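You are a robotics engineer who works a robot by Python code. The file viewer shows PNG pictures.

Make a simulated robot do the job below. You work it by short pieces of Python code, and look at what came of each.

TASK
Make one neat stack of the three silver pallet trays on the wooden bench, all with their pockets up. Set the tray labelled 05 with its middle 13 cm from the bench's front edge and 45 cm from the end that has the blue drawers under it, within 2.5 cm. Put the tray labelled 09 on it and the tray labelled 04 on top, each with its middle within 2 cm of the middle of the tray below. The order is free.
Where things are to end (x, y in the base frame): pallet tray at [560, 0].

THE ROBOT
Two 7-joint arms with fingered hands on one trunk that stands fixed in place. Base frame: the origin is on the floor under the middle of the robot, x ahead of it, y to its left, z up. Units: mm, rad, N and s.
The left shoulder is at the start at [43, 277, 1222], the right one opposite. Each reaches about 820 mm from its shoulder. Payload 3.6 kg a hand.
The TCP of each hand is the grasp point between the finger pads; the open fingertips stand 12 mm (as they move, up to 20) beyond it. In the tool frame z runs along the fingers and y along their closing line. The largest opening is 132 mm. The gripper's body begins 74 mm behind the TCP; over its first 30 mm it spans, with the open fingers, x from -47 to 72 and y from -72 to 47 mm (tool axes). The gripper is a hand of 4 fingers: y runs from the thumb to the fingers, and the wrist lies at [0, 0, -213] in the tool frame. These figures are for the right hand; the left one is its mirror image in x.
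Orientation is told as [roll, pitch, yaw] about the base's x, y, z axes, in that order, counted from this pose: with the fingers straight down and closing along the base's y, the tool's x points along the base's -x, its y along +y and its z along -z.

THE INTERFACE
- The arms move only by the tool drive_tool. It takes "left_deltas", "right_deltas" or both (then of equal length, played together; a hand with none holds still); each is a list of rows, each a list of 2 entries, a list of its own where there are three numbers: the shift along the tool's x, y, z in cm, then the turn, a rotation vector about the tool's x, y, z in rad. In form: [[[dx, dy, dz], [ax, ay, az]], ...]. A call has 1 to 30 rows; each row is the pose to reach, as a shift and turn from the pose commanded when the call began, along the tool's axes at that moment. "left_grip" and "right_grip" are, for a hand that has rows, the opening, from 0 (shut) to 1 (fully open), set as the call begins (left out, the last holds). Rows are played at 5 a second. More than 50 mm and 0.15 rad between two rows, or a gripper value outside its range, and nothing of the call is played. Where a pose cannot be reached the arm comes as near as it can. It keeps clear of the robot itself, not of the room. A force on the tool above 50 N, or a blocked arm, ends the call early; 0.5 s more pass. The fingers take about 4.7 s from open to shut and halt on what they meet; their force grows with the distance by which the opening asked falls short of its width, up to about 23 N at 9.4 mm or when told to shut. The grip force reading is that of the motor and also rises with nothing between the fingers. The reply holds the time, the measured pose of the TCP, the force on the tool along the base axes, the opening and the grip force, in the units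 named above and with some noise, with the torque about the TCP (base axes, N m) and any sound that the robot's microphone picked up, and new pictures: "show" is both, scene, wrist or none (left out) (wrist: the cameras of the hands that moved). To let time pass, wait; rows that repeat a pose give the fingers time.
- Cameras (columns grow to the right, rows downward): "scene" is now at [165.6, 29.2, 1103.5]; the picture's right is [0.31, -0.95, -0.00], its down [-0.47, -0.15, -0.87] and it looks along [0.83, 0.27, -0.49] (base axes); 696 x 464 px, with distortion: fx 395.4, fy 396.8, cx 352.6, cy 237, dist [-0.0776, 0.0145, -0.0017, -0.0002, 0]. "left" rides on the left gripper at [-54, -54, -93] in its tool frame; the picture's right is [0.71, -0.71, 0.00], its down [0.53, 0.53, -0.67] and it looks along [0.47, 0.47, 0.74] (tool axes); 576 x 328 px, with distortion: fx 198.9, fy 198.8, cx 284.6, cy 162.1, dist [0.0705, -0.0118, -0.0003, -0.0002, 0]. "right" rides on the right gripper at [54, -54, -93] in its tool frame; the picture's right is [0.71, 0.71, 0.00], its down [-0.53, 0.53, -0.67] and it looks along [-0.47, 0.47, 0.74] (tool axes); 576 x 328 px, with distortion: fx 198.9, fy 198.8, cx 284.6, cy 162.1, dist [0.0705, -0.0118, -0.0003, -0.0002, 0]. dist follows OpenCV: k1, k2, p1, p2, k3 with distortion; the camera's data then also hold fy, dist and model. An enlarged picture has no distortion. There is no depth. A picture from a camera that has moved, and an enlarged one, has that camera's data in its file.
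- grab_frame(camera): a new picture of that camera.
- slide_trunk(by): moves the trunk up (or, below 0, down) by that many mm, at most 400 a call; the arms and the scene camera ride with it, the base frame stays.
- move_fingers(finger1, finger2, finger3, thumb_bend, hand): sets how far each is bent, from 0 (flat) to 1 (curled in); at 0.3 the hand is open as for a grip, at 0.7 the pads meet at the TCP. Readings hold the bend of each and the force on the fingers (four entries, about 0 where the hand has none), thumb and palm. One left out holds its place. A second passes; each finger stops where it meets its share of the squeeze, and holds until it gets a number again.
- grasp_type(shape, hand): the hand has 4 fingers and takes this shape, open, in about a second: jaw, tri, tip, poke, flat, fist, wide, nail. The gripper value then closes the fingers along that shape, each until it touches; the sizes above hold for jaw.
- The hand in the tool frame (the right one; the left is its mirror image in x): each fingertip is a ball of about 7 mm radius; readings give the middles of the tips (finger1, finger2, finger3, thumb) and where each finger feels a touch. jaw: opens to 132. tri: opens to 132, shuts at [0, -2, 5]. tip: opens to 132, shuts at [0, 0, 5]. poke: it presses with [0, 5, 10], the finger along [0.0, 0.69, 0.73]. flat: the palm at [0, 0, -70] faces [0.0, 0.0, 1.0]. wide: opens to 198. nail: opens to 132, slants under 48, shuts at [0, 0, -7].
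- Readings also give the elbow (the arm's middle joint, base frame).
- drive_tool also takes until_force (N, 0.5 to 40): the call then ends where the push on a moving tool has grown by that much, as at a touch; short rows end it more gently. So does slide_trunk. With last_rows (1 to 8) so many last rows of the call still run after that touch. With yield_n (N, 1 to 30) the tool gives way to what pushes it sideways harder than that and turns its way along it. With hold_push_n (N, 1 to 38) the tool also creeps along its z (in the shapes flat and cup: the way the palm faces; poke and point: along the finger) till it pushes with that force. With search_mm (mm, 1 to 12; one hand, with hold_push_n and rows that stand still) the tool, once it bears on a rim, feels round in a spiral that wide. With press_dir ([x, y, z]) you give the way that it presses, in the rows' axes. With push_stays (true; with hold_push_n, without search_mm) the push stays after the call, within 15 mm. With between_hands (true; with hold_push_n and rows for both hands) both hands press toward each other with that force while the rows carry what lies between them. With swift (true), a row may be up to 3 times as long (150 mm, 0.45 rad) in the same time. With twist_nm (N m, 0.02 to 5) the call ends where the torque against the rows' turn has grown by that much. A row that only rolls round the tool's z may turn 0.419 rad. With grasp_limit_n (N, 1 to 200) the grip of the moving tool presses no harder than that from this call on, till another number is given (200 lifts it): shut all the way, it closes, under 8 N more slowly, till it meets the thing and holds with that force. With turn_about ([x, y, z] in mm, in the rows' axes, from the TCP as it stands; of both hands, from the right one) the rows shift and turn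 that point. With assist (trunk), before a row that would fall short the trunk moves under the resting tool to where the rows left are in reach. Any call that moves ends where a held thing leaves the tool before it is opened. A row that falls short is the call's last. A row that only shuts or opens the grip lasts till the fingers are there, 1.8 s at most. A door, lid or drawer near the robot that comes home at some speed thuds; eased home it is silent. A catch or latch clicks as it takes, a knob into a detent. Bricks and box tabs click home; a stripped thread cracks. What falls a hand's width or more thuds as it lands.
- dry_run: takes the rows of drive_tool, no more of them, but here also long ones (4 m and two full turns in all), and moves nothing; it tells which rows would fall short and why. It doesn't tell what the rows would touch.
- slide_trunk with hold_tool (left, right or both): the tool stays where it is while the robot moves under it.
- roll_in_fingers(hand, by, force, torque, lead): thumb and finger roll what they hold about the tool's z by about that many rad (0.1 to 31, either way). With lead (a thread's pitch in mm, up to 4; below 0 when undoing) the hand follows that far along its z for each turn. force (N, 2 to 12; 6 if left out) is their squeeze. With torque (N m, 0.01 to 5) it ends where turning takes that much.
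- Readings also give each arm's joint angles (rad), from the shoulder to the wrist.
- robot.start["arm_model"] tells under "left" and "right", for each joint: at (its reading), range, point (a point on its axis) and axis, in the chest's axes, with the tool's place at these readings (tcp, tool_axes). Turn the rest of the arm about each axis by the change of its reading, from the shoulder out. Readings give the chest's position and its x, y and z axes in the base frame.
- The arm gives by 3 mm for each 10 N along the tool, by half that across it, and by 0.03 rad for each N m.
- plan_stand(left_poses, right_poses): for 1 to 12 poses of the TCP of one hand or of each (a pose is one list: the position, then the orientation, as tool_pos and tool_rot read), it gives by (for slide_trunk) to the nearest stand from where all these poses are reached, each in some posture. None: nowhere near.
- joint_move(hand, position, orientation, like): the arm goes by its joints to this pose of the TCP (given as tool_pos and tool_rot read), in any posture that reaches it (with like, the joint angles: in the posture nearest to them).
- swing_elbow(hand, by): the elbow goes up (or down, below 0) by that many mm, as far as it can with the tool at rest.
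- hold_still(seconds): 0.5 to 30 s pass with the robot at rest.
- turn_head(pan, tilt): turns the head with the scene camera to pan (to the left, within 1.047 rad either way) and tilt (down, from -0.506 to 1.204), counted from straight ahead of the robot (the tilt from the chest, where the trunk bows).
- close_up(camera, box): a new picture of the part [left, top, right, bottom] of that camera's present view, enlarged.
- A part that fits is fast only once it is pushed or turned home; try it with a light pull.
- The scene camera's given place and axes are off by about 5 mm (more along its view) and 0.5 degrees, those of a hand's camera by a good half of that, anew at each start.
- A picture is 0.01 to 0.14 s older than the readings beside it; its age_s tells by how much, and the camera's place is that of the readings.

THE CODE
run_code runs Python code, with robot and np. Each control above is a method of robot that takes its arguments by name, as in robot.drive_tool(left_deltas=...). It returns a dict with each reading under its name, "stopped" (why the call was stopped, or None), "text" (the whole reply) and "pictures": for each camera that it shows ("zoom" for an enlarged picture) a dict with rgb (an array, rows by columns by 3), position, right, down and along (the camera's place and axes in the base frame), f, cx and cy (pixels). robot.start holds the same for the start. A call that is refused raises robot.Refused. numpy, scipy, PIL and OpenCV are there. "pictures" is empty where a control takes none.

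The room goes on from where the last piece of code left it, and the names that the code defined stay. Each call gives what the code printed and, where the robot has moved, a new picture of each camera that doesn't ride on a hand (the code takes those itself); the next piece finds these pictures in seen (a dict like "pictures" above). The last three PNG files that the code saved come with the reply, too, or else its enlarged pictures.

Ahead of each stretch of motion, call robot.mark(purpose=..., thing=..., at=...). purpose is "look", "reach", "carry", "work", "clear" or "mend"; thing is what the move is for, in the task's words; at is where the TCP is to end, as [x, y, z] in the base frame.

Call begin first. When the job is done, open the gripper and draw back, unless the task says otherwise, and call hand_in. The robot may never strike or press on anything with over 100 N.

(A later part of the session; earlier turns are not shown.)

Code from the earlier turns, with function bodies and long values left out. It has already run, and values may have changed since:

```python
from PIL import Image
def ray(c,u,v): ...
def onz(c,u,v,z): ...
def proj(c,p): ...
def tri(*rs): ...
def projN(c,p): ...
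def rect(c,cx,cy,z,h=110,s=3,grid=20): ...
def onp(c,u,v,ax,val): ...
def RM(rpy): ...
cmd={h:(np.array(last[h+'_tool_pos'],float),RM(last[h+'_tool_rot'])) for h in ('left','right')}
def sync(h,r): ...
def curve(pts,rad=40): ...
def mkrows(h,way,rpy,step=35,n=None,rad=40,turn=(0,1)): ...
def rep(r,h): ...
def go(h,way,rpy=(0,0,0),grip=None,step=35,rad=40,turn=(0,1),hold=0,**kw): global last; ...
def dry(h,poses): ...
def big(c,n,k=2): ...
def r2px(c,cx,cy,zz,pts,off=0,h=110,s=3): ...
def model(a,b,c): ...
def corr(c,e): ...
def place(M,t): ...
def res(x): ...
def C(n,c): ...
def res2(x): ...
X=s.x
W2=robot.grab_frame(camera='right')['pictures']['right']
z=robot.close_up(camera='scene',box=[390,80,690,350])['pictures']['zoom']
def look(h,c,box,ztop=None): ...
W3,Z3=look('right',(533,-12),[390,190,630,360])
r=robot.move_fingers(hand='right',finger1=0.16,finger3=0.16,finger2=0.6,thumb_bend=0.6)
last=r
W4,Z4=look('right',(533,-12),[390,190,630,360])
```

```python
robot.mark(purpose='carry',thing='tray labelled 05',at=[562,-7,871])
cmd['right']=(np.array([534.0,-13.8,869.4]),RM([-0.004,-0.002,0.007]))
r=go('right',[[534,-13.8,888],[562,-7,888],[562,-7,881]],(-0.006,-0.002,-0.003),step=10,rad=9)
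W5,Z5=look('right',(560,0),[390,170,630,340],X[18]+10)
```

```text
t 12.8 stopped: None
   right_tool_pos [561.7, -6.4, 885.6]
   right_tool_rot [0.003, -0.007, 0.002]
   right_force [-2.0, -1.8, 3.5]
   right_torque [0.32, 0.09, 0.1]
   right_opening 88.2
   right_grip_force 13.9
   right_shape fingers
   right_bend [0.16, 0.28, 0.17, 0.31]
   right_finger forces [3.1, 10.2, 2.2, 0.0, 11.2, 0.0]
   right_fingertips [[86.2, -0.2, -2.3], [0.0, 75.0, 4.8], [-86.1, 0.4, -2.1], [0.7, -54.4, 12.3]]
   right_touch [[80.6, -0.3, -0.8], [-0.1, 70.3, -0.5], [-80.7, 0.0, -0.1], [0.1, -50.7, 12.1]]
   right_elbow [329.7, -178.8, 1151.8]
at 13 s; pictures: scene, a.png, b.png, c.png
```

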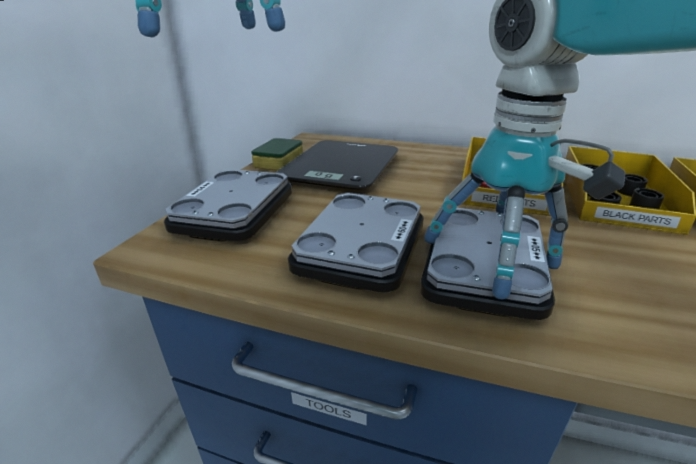

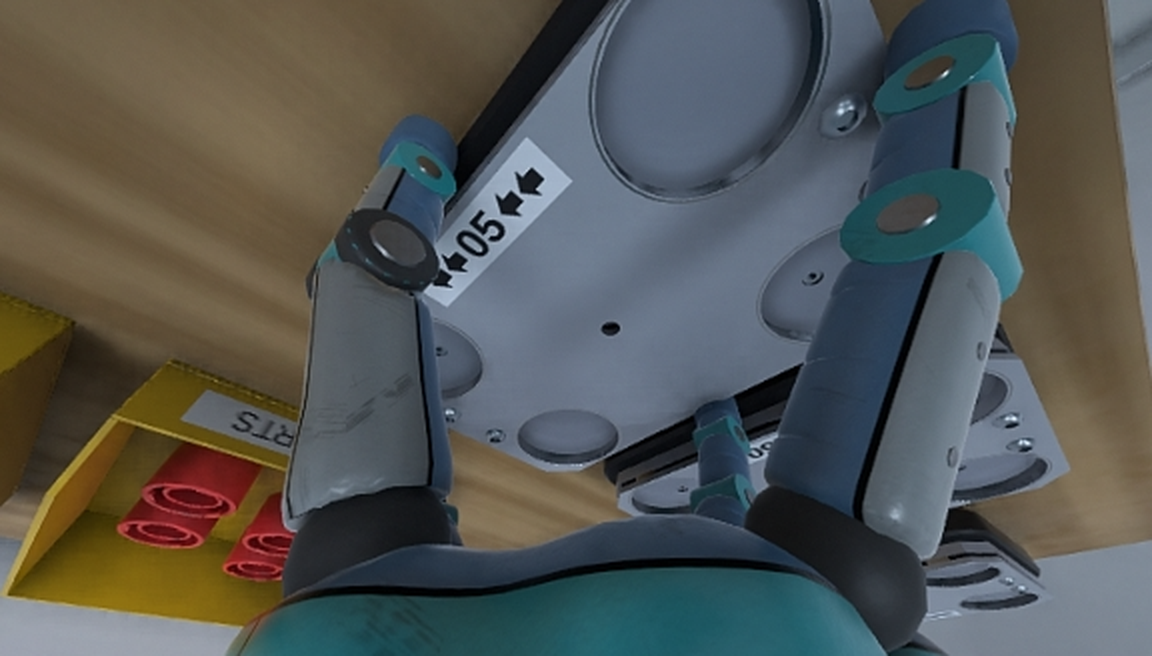

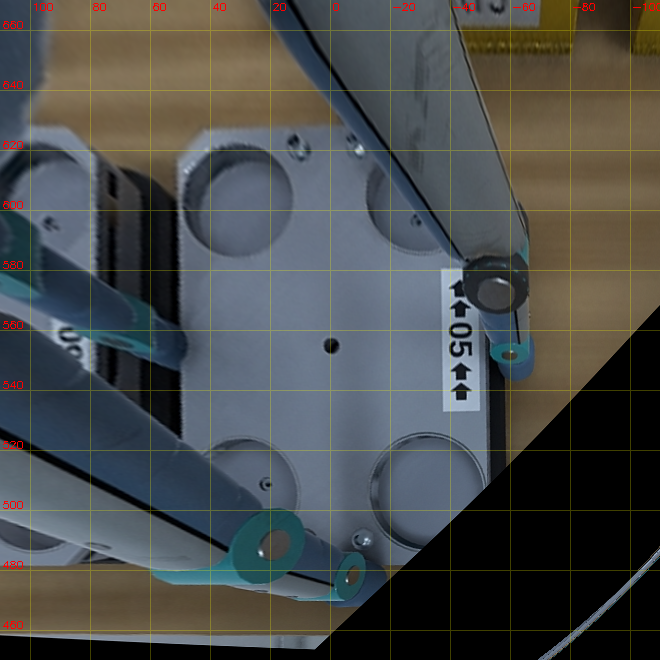

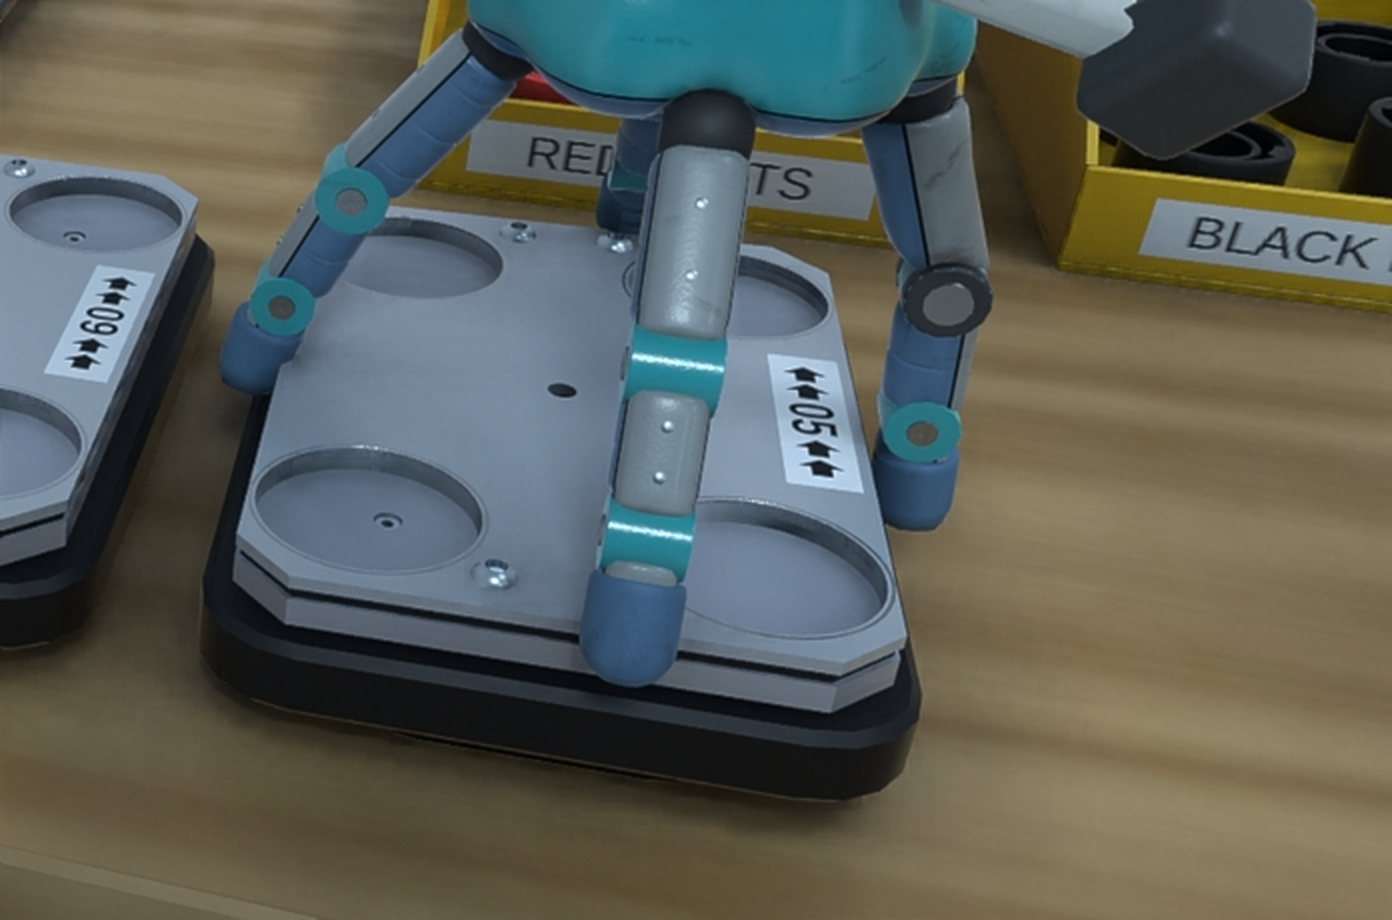

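```python
print(onz(C('right',W5),611/2,328/2,X[18]),onz(C('scene',Z5),561/2,390/2,X[18]),tri(ray(C('right',W5),611/2,328/2),ray(C('scene',Z5),561/2,390/2)))
print(tri(ray(C('right',W4),594/2,346/2),ray(C('scene',Z4),649/2,361/2)))
Image.fromarray(np.hstack([rect(C('right',W5),560,0,X[18]),rect(C('scene',Z5),560,0,X[18])])).save('b.png')
for nm,Z,tcp,pts in [('open',Z3,[534,-13.8,869.4],[(510,75),(346,218),(258,314),(213,362),(965,140),(1056,326),(1097,455),(1104,520)]),('shut',Z4,[535.2,-17,871.7],[(520,68),(375,223),(306,330),(278,388),(975,130),(1024,324),(1023,457),(1020,525)]),('slip',Z5,[561.7,-6.4,885.6],[(492,55),(351,201),(282,306),(253,365),(915,112),(947,302),(921,432),(912,500)])]:
    o=[]
    for uv in pts:
        p=onp(C('scene',Z),uv[0]/2,uv[1]/2,0,tcp[0]-(8 if len(o)%4 in(1,2) else 0)); o.append((round(float(p[1]-tcp[1]),1),round(float(tcp[2]-p[2]),1)))
    print(nm,o)
```

```text
[560.235   7.477 881.873] [560.921   5.611 881.873] (array([559.1,   6. , 883.2]), [0.4, 0.4])
(array([532.4, -11.7, 883.1]), [0.1, 0.1])
open [(36.9, -69.0), (62.4, -38.6), (77.0, -14.1), (85.8, 4.1), (-40.3, -67.3), (-61.1, -37.6), (-74.3, -12.6), (-81.8, 6.1)]
shut [(38.2, -68.0), (59.8, -35.6), (70.2, -9.3), (75.0, 10.7), (-38.8, -66.8), (-53.7, -34.3), (-60.5, -6.8), (-66.2, 13.4)]
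slip [(36.2, -67.0), (58.7, -36.1), (69.9, -10.3), (75.3, 9.3), (-39.4, -64.8), (-51.9, -31.2), (-54.0, -2.8), (-57.9, 17.3)]
at 13 s; pictures: b.png
```

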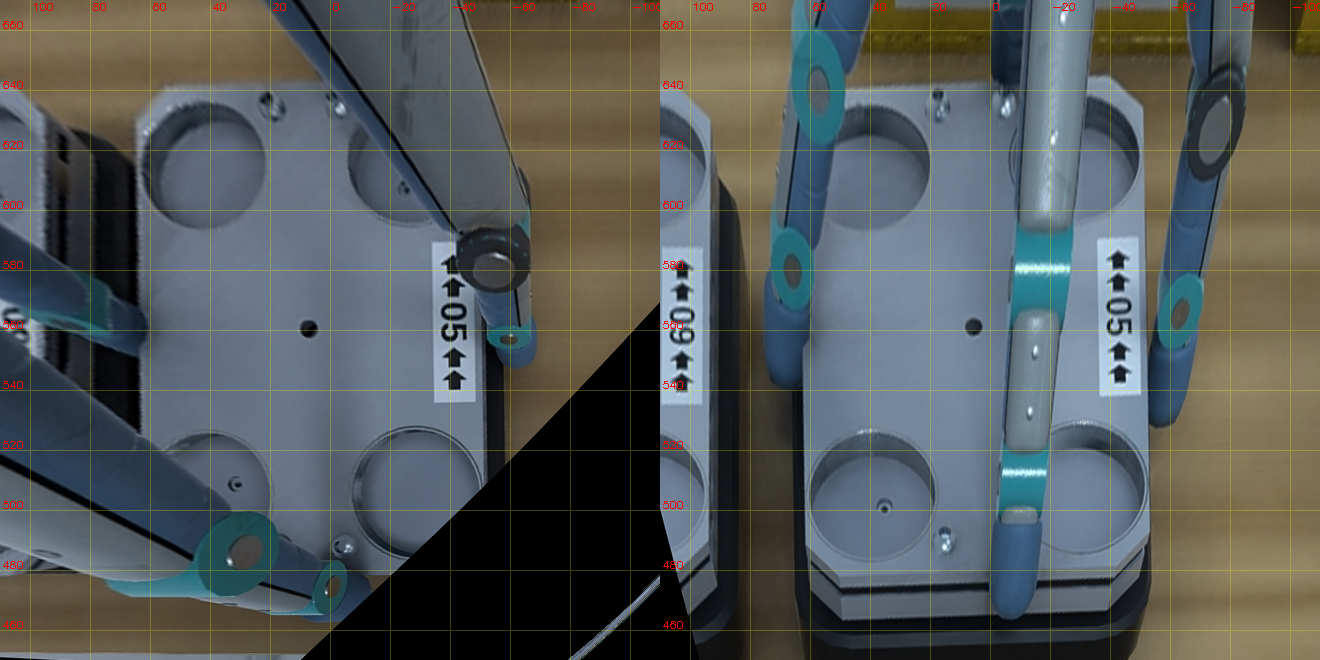

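```python
robot.mark(purpose='carry',thing='tray labelled 05',at=[562,-17,884])
r=go('right',[[562,-18,883]],(-0.006,-0.002,-0.010),step=5)
W6,Z6=look('right',(560,0),[390,170,630,340])
Image.fromarray(np.hstack([rect(C('right',W6),560,0,X[18]),rect(C('scene',Z6),560,0,X[18])])).save('b.png')
```

```text
t 14.0 stopped: None
   right_tool_pos [560.9, -16.0, 888.6]
   right_tool_rot [-0.007, -0.003, -0.005]
   right_force [-0.5, 3.9, 5.3]
   right_torque [-0.13, 0.0, 0.0]
   right_opening 82.7
   right_grip_force 11.1
   right_shape fingers
   right_bend [0.18, 0.27, 0.19, 0.32]
   right_finger forces [1.9, 10.0, 1.2, 0.0, 9.5, 0.1]
   right_fingertips [[85.3, 0.3, -0.7], [-0.1, 76.8, 4.6], [-83.1, 0.1, -0.8], [0.0, -47.0, 13.2]]
   right_touch [[81.0, 0.0, 3.3], [0.0, 71.1, 2.3], [-81.5, -0.2, 4.6], [0.4, -44.4, 11.5]]
   right_elbow [334.7, -188.9, 1152.2]
at 14 s; pictures: scene, a.png, c.png, b.png
```

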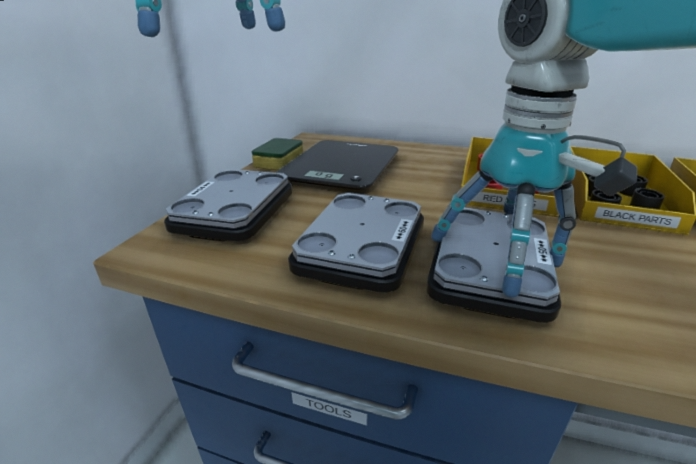

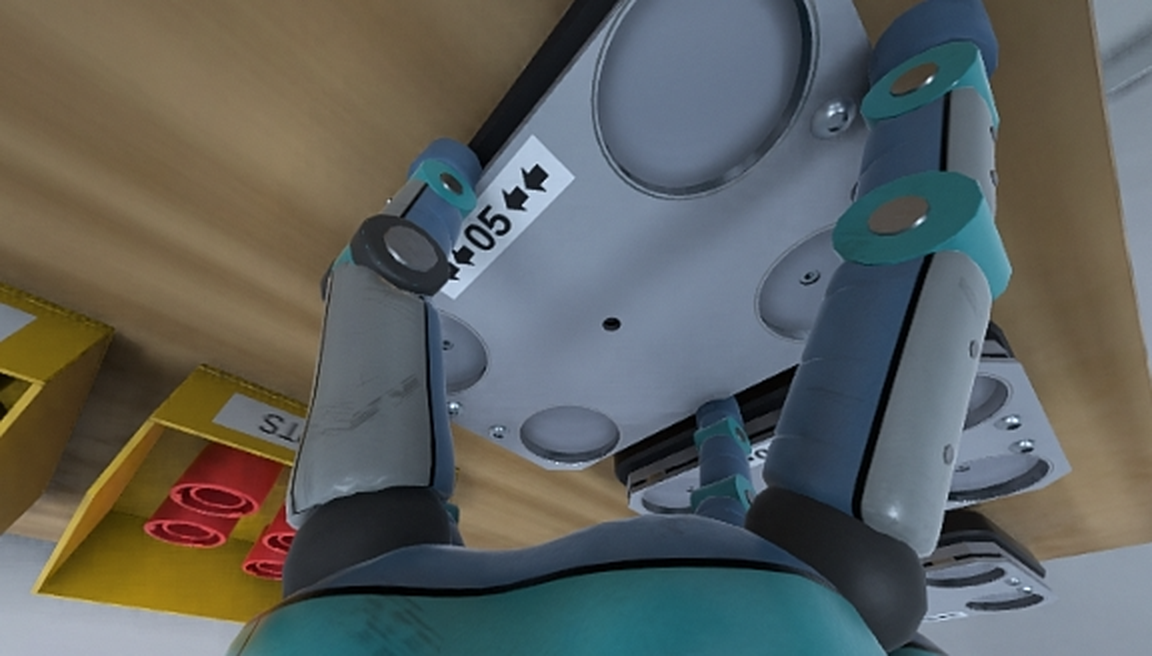

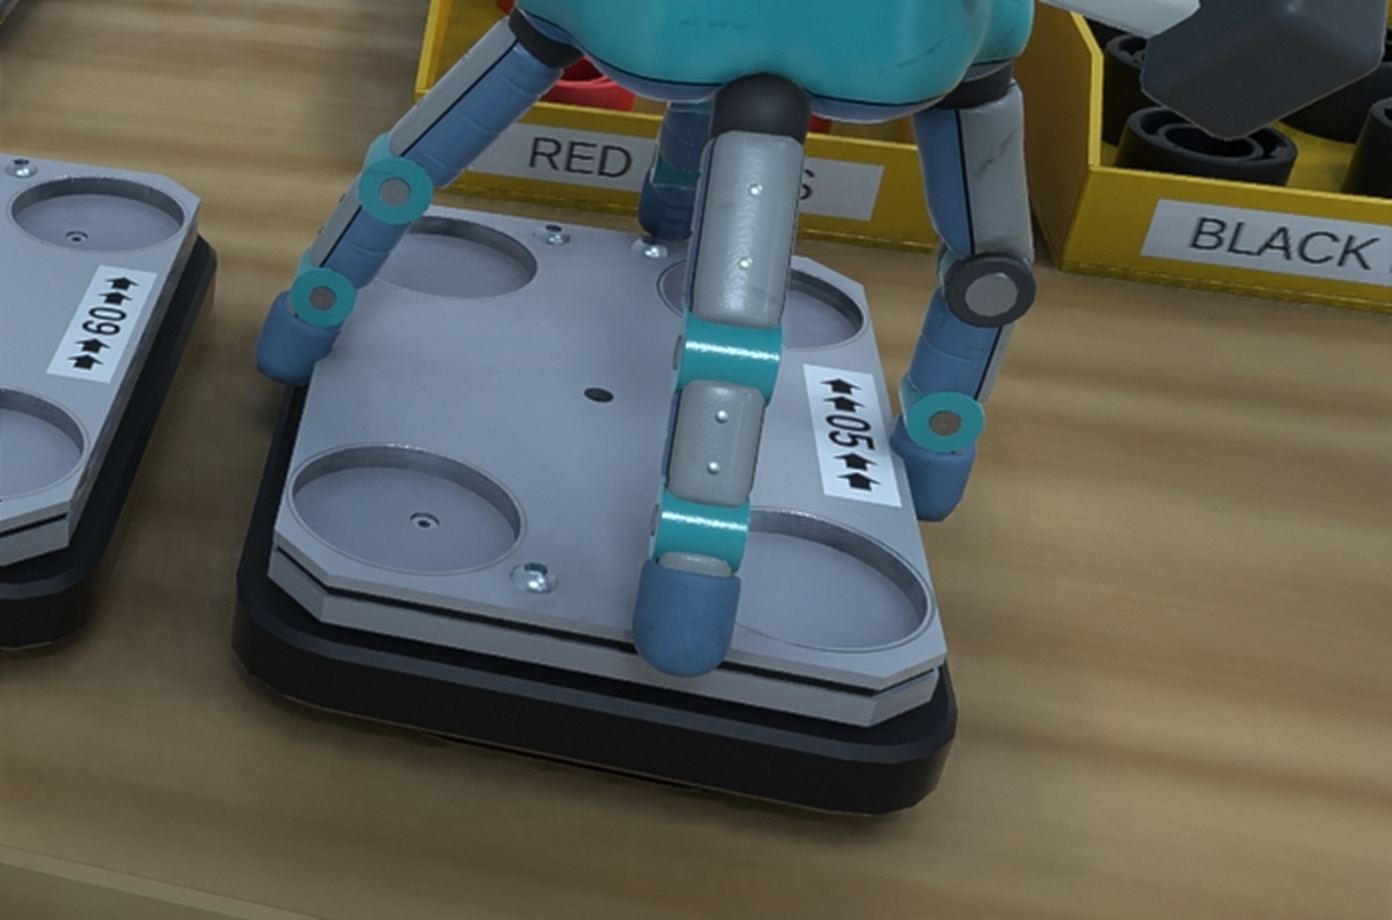

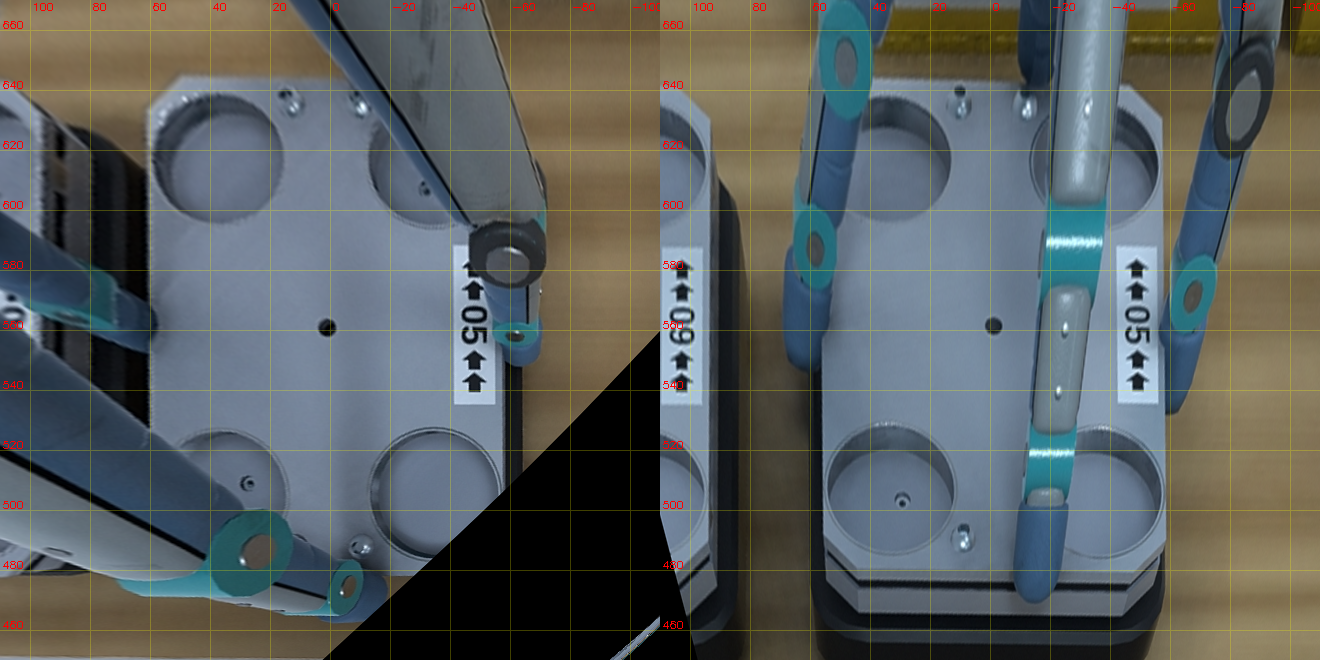

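```python
robot.mark(purpose='clear',thing='tray labelled 05',at=[430,-220,1070])
r=robot.move_fingers(hand='right',finger1=0.05,finger3=0.05,finger2=0.15,thumb_bend=0.26); last=r; rep(r,'right')
```

```text
t 15.4 stopped: None
   right_tool_pos [562.0, -18.8, 881.7]
   right_tool_rot [-0.007, -0.001, -0.007]
   right_force [-0.7, -0.4, 0.0]
   right_mean force [0.0, 0.72, 1.28]
   right_torque [-0.03, 0.02, 0.0]
   right_opening 112.5
   right_grip_force 0.1
   right_shape fingers
   right_bend [0.0, 0.15, 0.0, 0.27]
   right_finger forces [0.1, 0.1, 0.0, 0.0, 0.0, 0.0]
   right_fingertips [[99.9, 0.2, -13.4], [-0.3, 88.3, -3.3], [-99.7, -0.4, -11.7], [0.0, -77.2, 3.2]]
   right_elbow [335.7, -191.0, 1147.7]
at 15 s; pictures: scene
```

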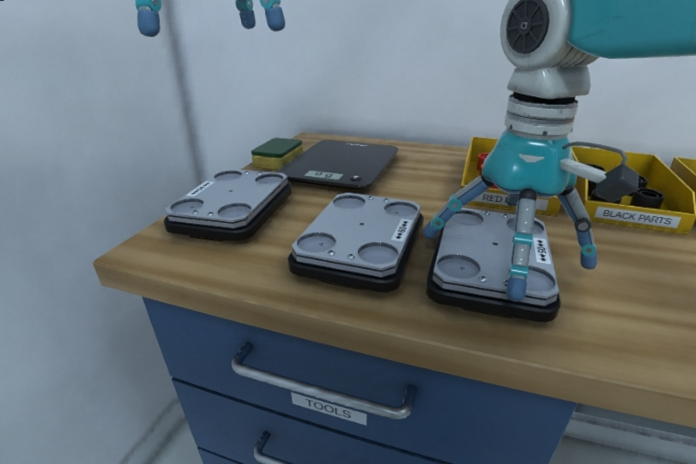

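```python
sync('right',last); sync('left',last)
r=go('right',[[562,-19,950],[430,-220,1070]],(0,0,0),step=42,rad=35)
robot.mark(purpose='reach',thing='tray labelled 09',at=[560,150,876])
r=robot.grasp_type(shape='nail',hand='left'); rep(r,'left')
r=go('left',[[560,150.4,975],[560,150.4,915]],(0,0,-0.003),step=40,rad=55)
L1,ZL1=look('left',(560,150),[240,120,480,300])
Image.fromarray(np.hstack([rect(C('left',L1),560,150,X[18]),rect(C('scene',ZL1),560,150,X[18])])).save('b.png')
```

```text
t 18.4 stopped: None
   right_tool_pos [432.0, -218.3, 1070.0]
   right_tool_rot [0.004, -0.003, 0.004]
   right_force [0.7, 0.1, -0.1]
   right_torque [0.0, -0.01, -0.03]
   right_opening 108.9
   right_grip_force 0.2
   right_shape fingers
   right_bend [0.05, 0.15, 0.0, 0.27]
   right_finger forces [0.0, 0.0, 0.1, 0.0, 0.0, 0.0]
   right_fingertips [[96.7, -0.1, -9.9], [-0.3, 88.3, -3.3], [-99.7, -0.4, -11.7], [0.0, -77.2, 3.2]]
   right_elbow [291.2, -464.0, 1240.5]
t 19.3 stopped: None
   left_tool_pos [516.6, 290.2, 1101.8]
   left_tool_rot [0.001, 0.003, 0.001]
   left_force [0.8, 0.1, 0.9]
   left_torque [-0.01, 0.0, -0.02]
   left_opening 132.1
   left_grip_force 0.0
   left_shape nail
   left_bend [0.06, 0.3, 0.06, 0.28]
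   left_finger forces [0.0, 0.0, 0.1, 0.0, 0.1, 0.0]
   left_fingertips [[-95.7, 0.2, -8.5], [0.5, 72.6, 4.8], [94.8, -0.1, -9.4], [-0.4, -73.2, 5.3]]
   left_elbow [290.9, 463.9, 1253.9]
t 22.2 stopped: None
   left_tool_pos [559.6, 150.1, 916.3]
   left_tool_rot [0.001, 0.003, -0.001]
   left_force [0.2, -0.1, -0.4]
   left_torque [0.0, 0.01, -0.02]
   left_opening 131.6
   left_grip_force 0.0
   left_shape nail
   left_bend [0.05, 0.3, 0.05, 0.3]
   left_finger forces [0.0, 0.0, 0.0, 0.1, 0.0, 0.0]
   left_fingertips [[-96.6, -0.7, -9.3], [0.5, 72.6, 4.8], [95.7, 0.5, -8.9], [-0.4, -73.2, 5.3]]
   left_elbow [346.9, 343.8, 1158.2]
at 22 s; pictures: scene, a.png, c.png, b.png
```

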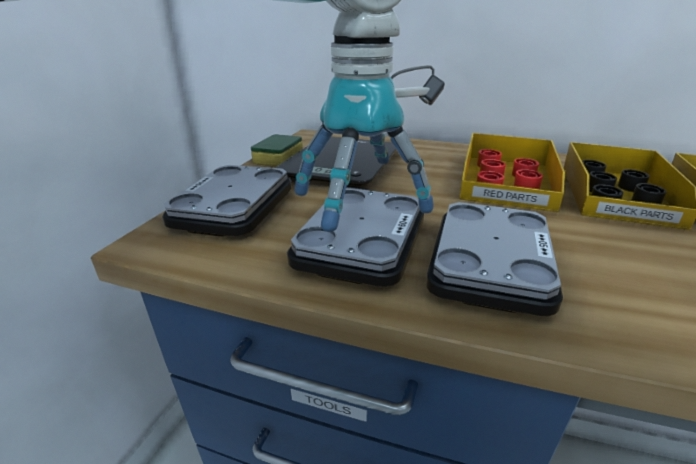

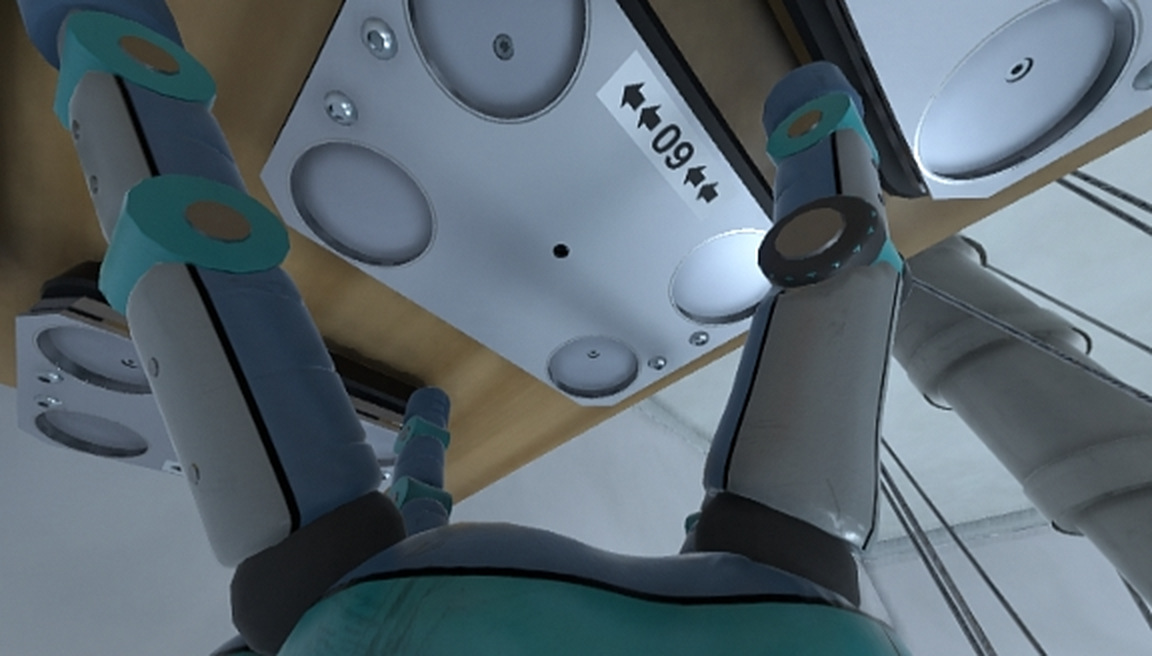

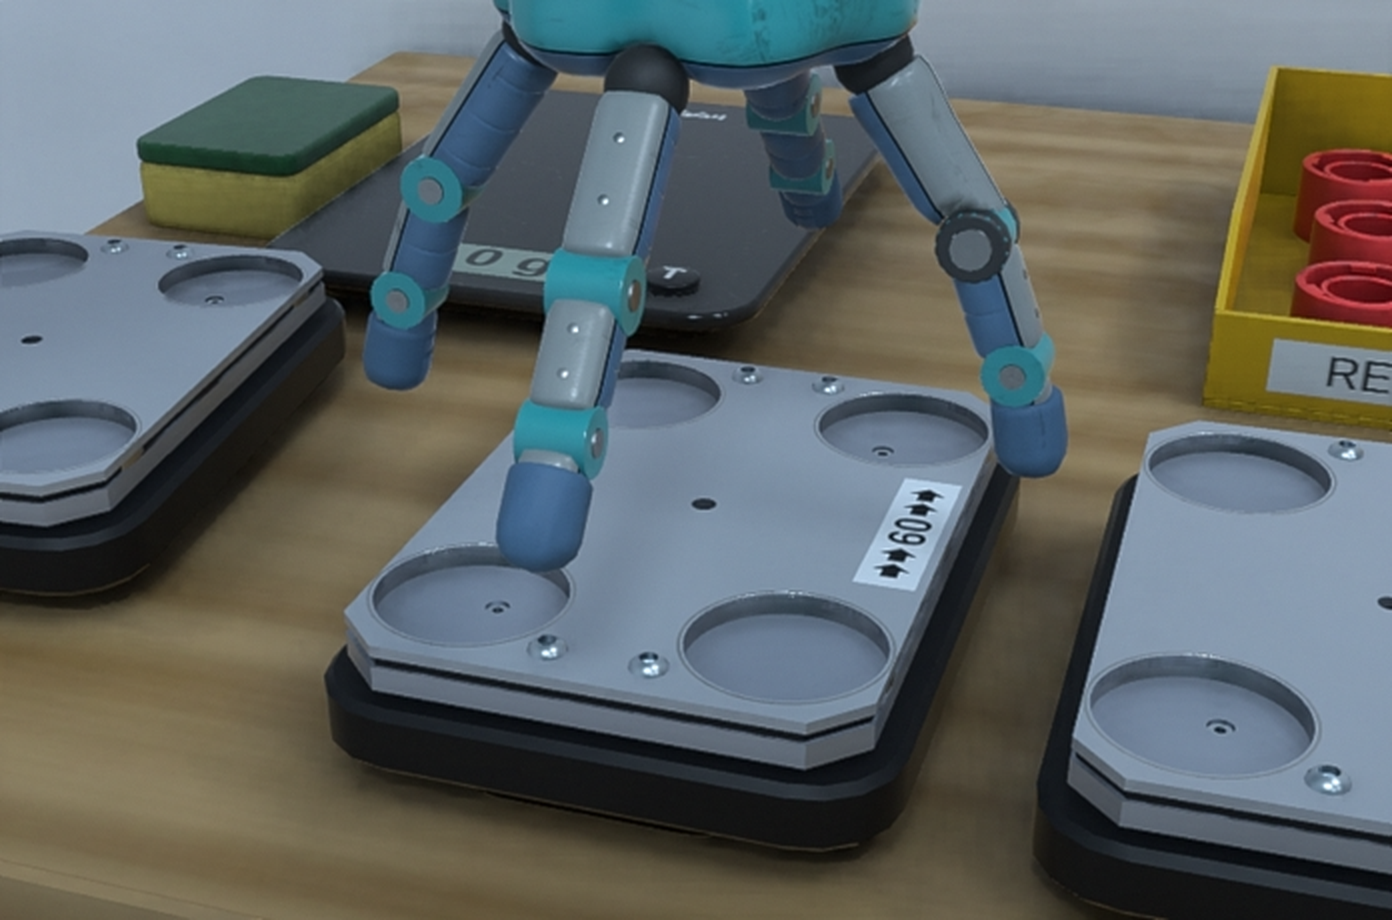

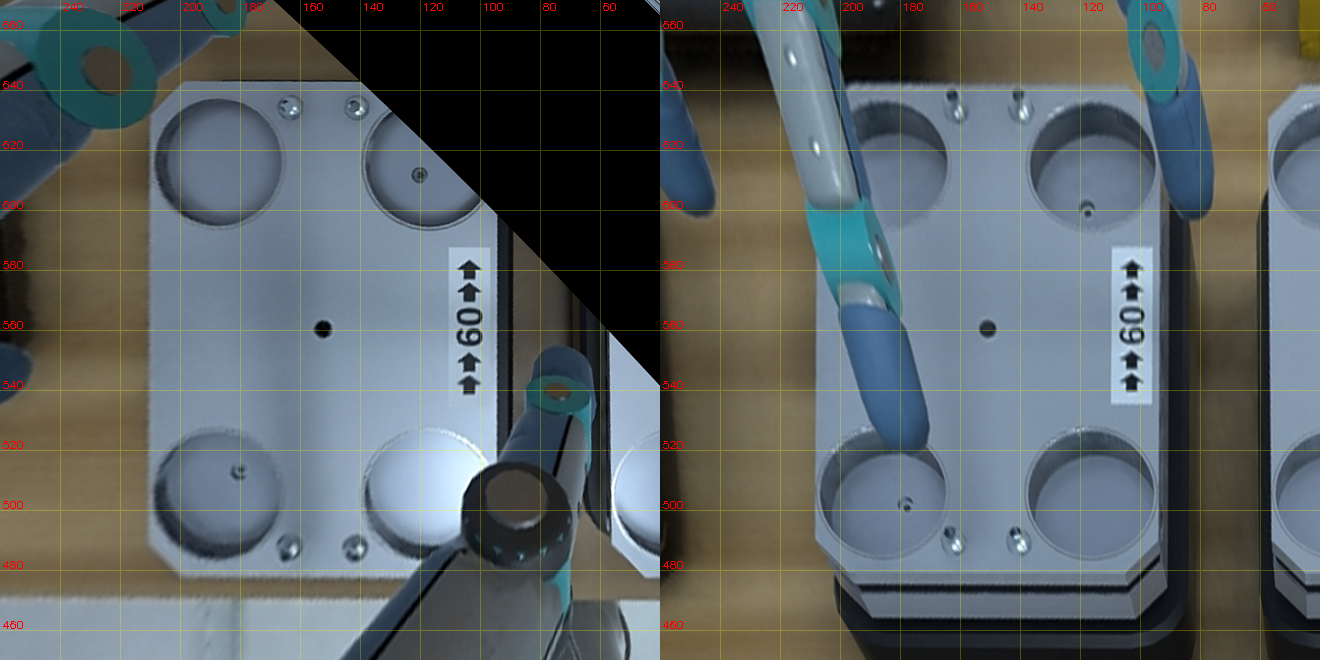

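```python
sync('left',last)
r=go('left',[[560.6,151.2,876]],(0,0,-0.003),step=12,until_force=5)
if not r['stopped']:
    z0=[[0,0,0],[0,0,0]]
    r=robot.drive_tool(left_deltas=[z0],left_grip=0.0); last=r; rep(r,'left'); print(r['text'][:300])
L2,ZL2=look('left',(560,150),[240,140,480,300])
```

```text
t 24.3 stopped: None
   left_tool_pos [561.0, 151.4, 876.1]
   left_tool_rot [0.002, -0.005, -0.007]
   left_force [-0.2, -0.4, -0.3]
   left_torque [0.03, 0.02, -0.01]
   left_opening 131.6
   left_grip_force 0.1
   left_shape nail
   left_bend [0.05, 0.3, 0.05, 0.3]
   left_finger forces [0.1, 0.0, 0.1, 0.0, 0.0, 0.0]
   left_fingertips [[-96.6, -0.7, -9.3], [0.5, 72.6, 4.8], [95.7, 0.5, -8.9], [-0.4, -73.2, 5.3]]
   left_elbow [342.9, 335.5, 1140.9]
t 25.6 stopped: None
   left_tool_pos [560.1, 149.8, 875.5]
   left_tool_rot [0.001, -0.006, -0.007]
   left_force [0.3, -1.1, 2.0]
   left_mean force [0.17, -0.64, 0.42]
   left_torque [-0.01, 0.05, 0.03]
   left_opening 119.4
   left_grip_force 22.9
   left_shape nail
   left_bend [0.13, 0.34, 0.11, 0.34]
   left_finger forces [2.7, 22.4, 2.5, 0.0, 23.8, 0.0]
   left_fingertips [[-90.2, 0.2, -3.9], [0.0, 64.8, 6.0], [91.2, 0.1, -5.4], [0.0, -67.6, 6.3]]
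   left_touch [[-80.2, 0.4, -8.7], [0.4, 62.2, 5.1], [82.1, -0.1, -10.0], [0.1, -63.9, 3.8]]
   left_elbow [342.9, 335.5, 1140.9]
time: 25.6
left_tool_pos: [560.1, 149.8, 875.5]
left_tool_rot: [0.001, -0.006, -0.007]
left_force: [0.3, -1.1, 2.0]
left_mean force: [0.17, -0.64, 0.42]
left_torque: [-0.01, 0.05, 0.03]
left_opening: 119.4
left_grip_force: 22.9
left_shape: nail
left_bend: [0.13, 0.34, 0.11, 0.34]
left_finger forces:
at 26 s; pictures: scene, a.png, b.png, c.png
```

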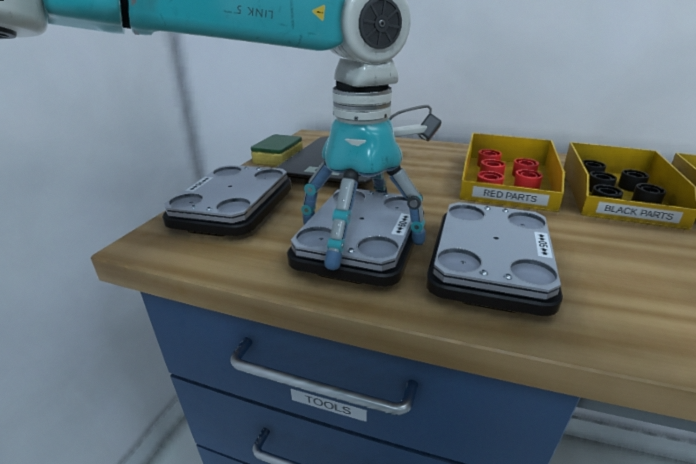

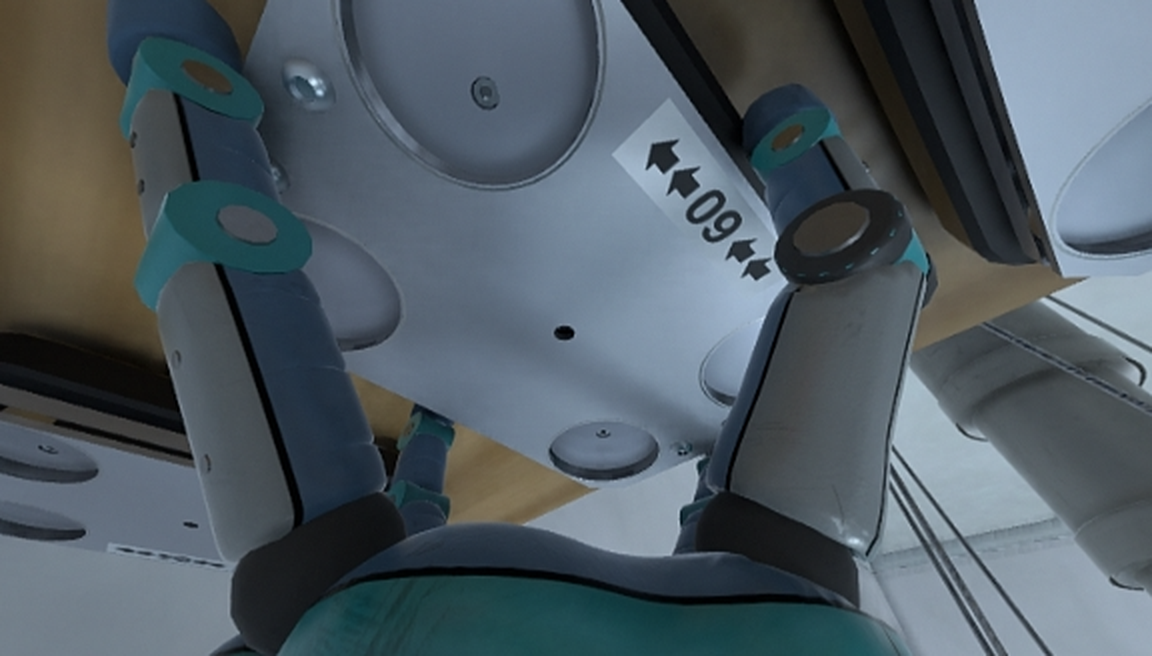

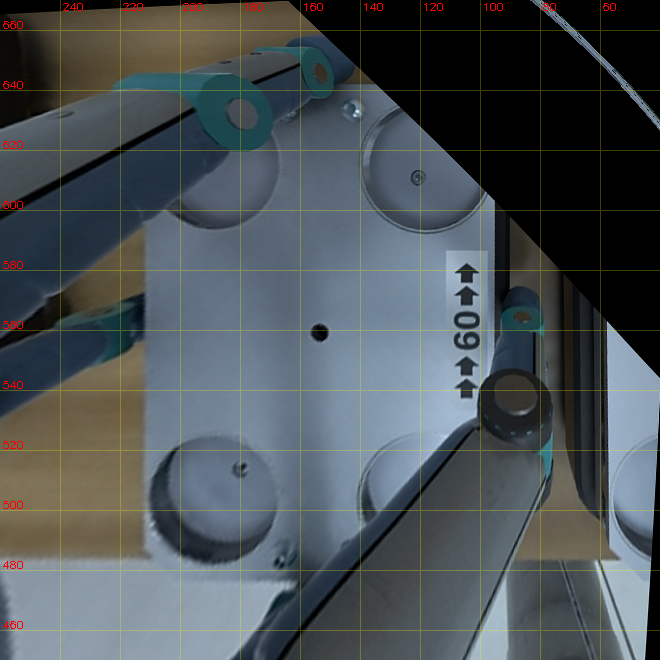

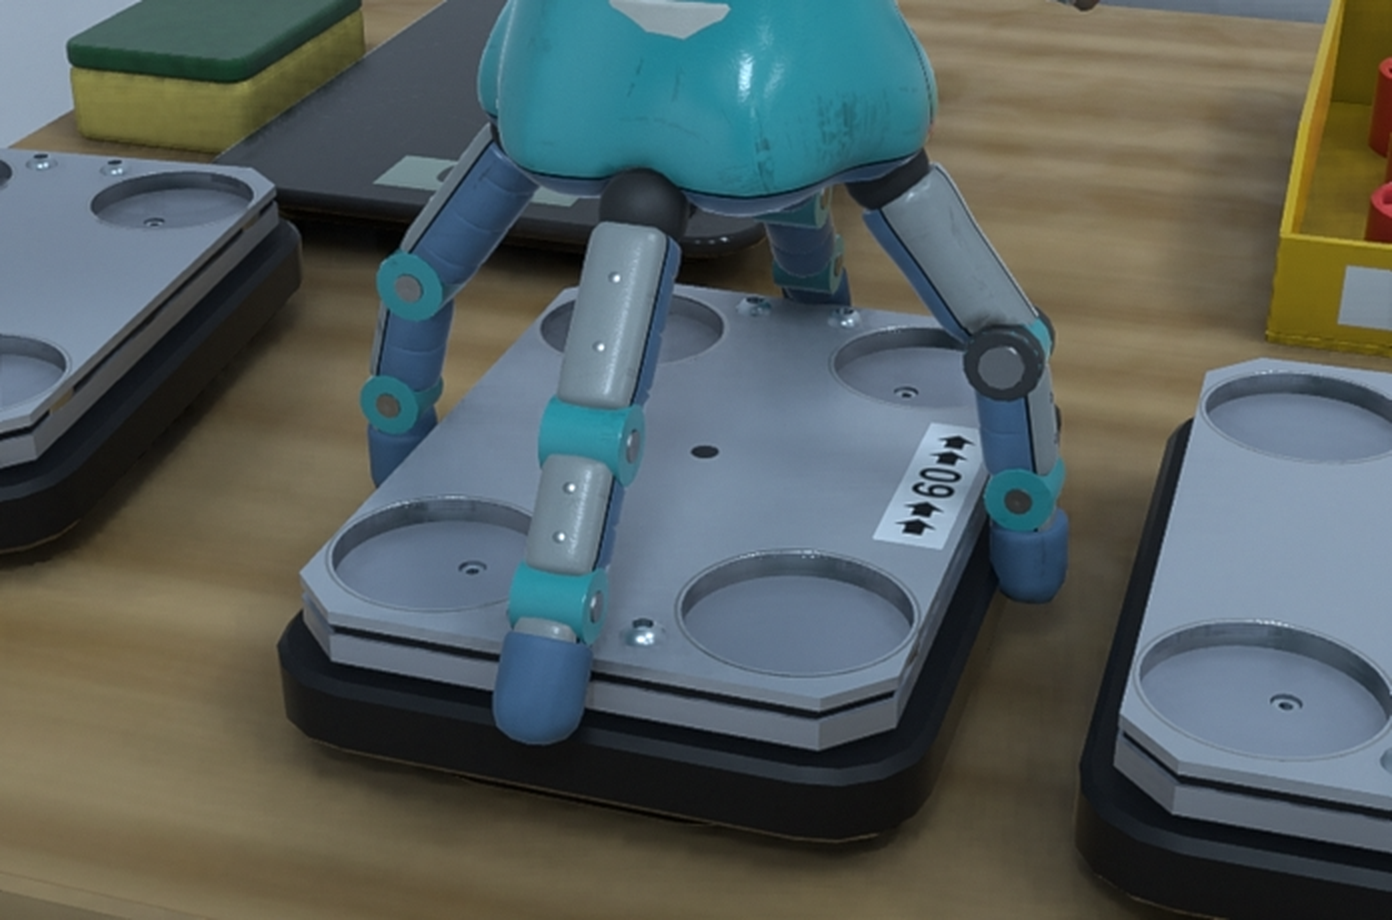

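```python
robot.mark(purpose='carry',thing='tray labelled 09',at=[561,0,914])
r=go('left',[[560.6,151.2,894]],(0,0,-0.003),step=6)
L3,ZL3=look('left',(560,150),[240,140,480,300],X[18]+15)
print(tri(ray(C('left',L2),564/2,332/2),ray(C('scene',ZL2),705/2,452/2)))
```

```text
t 26.9 stopped: None
   left_tool_pos [559.3, 149.8, 893.3]
   left_tool_rot [0.002, -0.006, -0.007]
   left_force [-0.8, 0.2, -6.2]
   left_torque [0.02, -0.04, 0.0]
   left_opening 119.1
   left_grip_force 23.5
   left_shape nail
   left_bend [0.13, 0.34, 0.11, 0.34]
   left_finger forces [2.6, 23.2, 2.6, 0.0, 23.7, 0.0]
   left_fingertips [[-89.2, 0.1, -4.2], [0.0, 65.4, 6.0], [91.2, 0.1, -5.4], [0.0, -67.6, 6.3]]
   left_touch [[-79.4, -0.4, -8.7], [0.2, 61.8, 4.9], [82.2, -0.4, -9.5], [0.0, -63.8, 3.7]]
   left_elbow [340.7, 341.7, 1151.1]
(array([560. , 151.4, 882.6]), [1.2, 1.2])
at 27 s; pictures: scene, a.png, b.png, c.png
```

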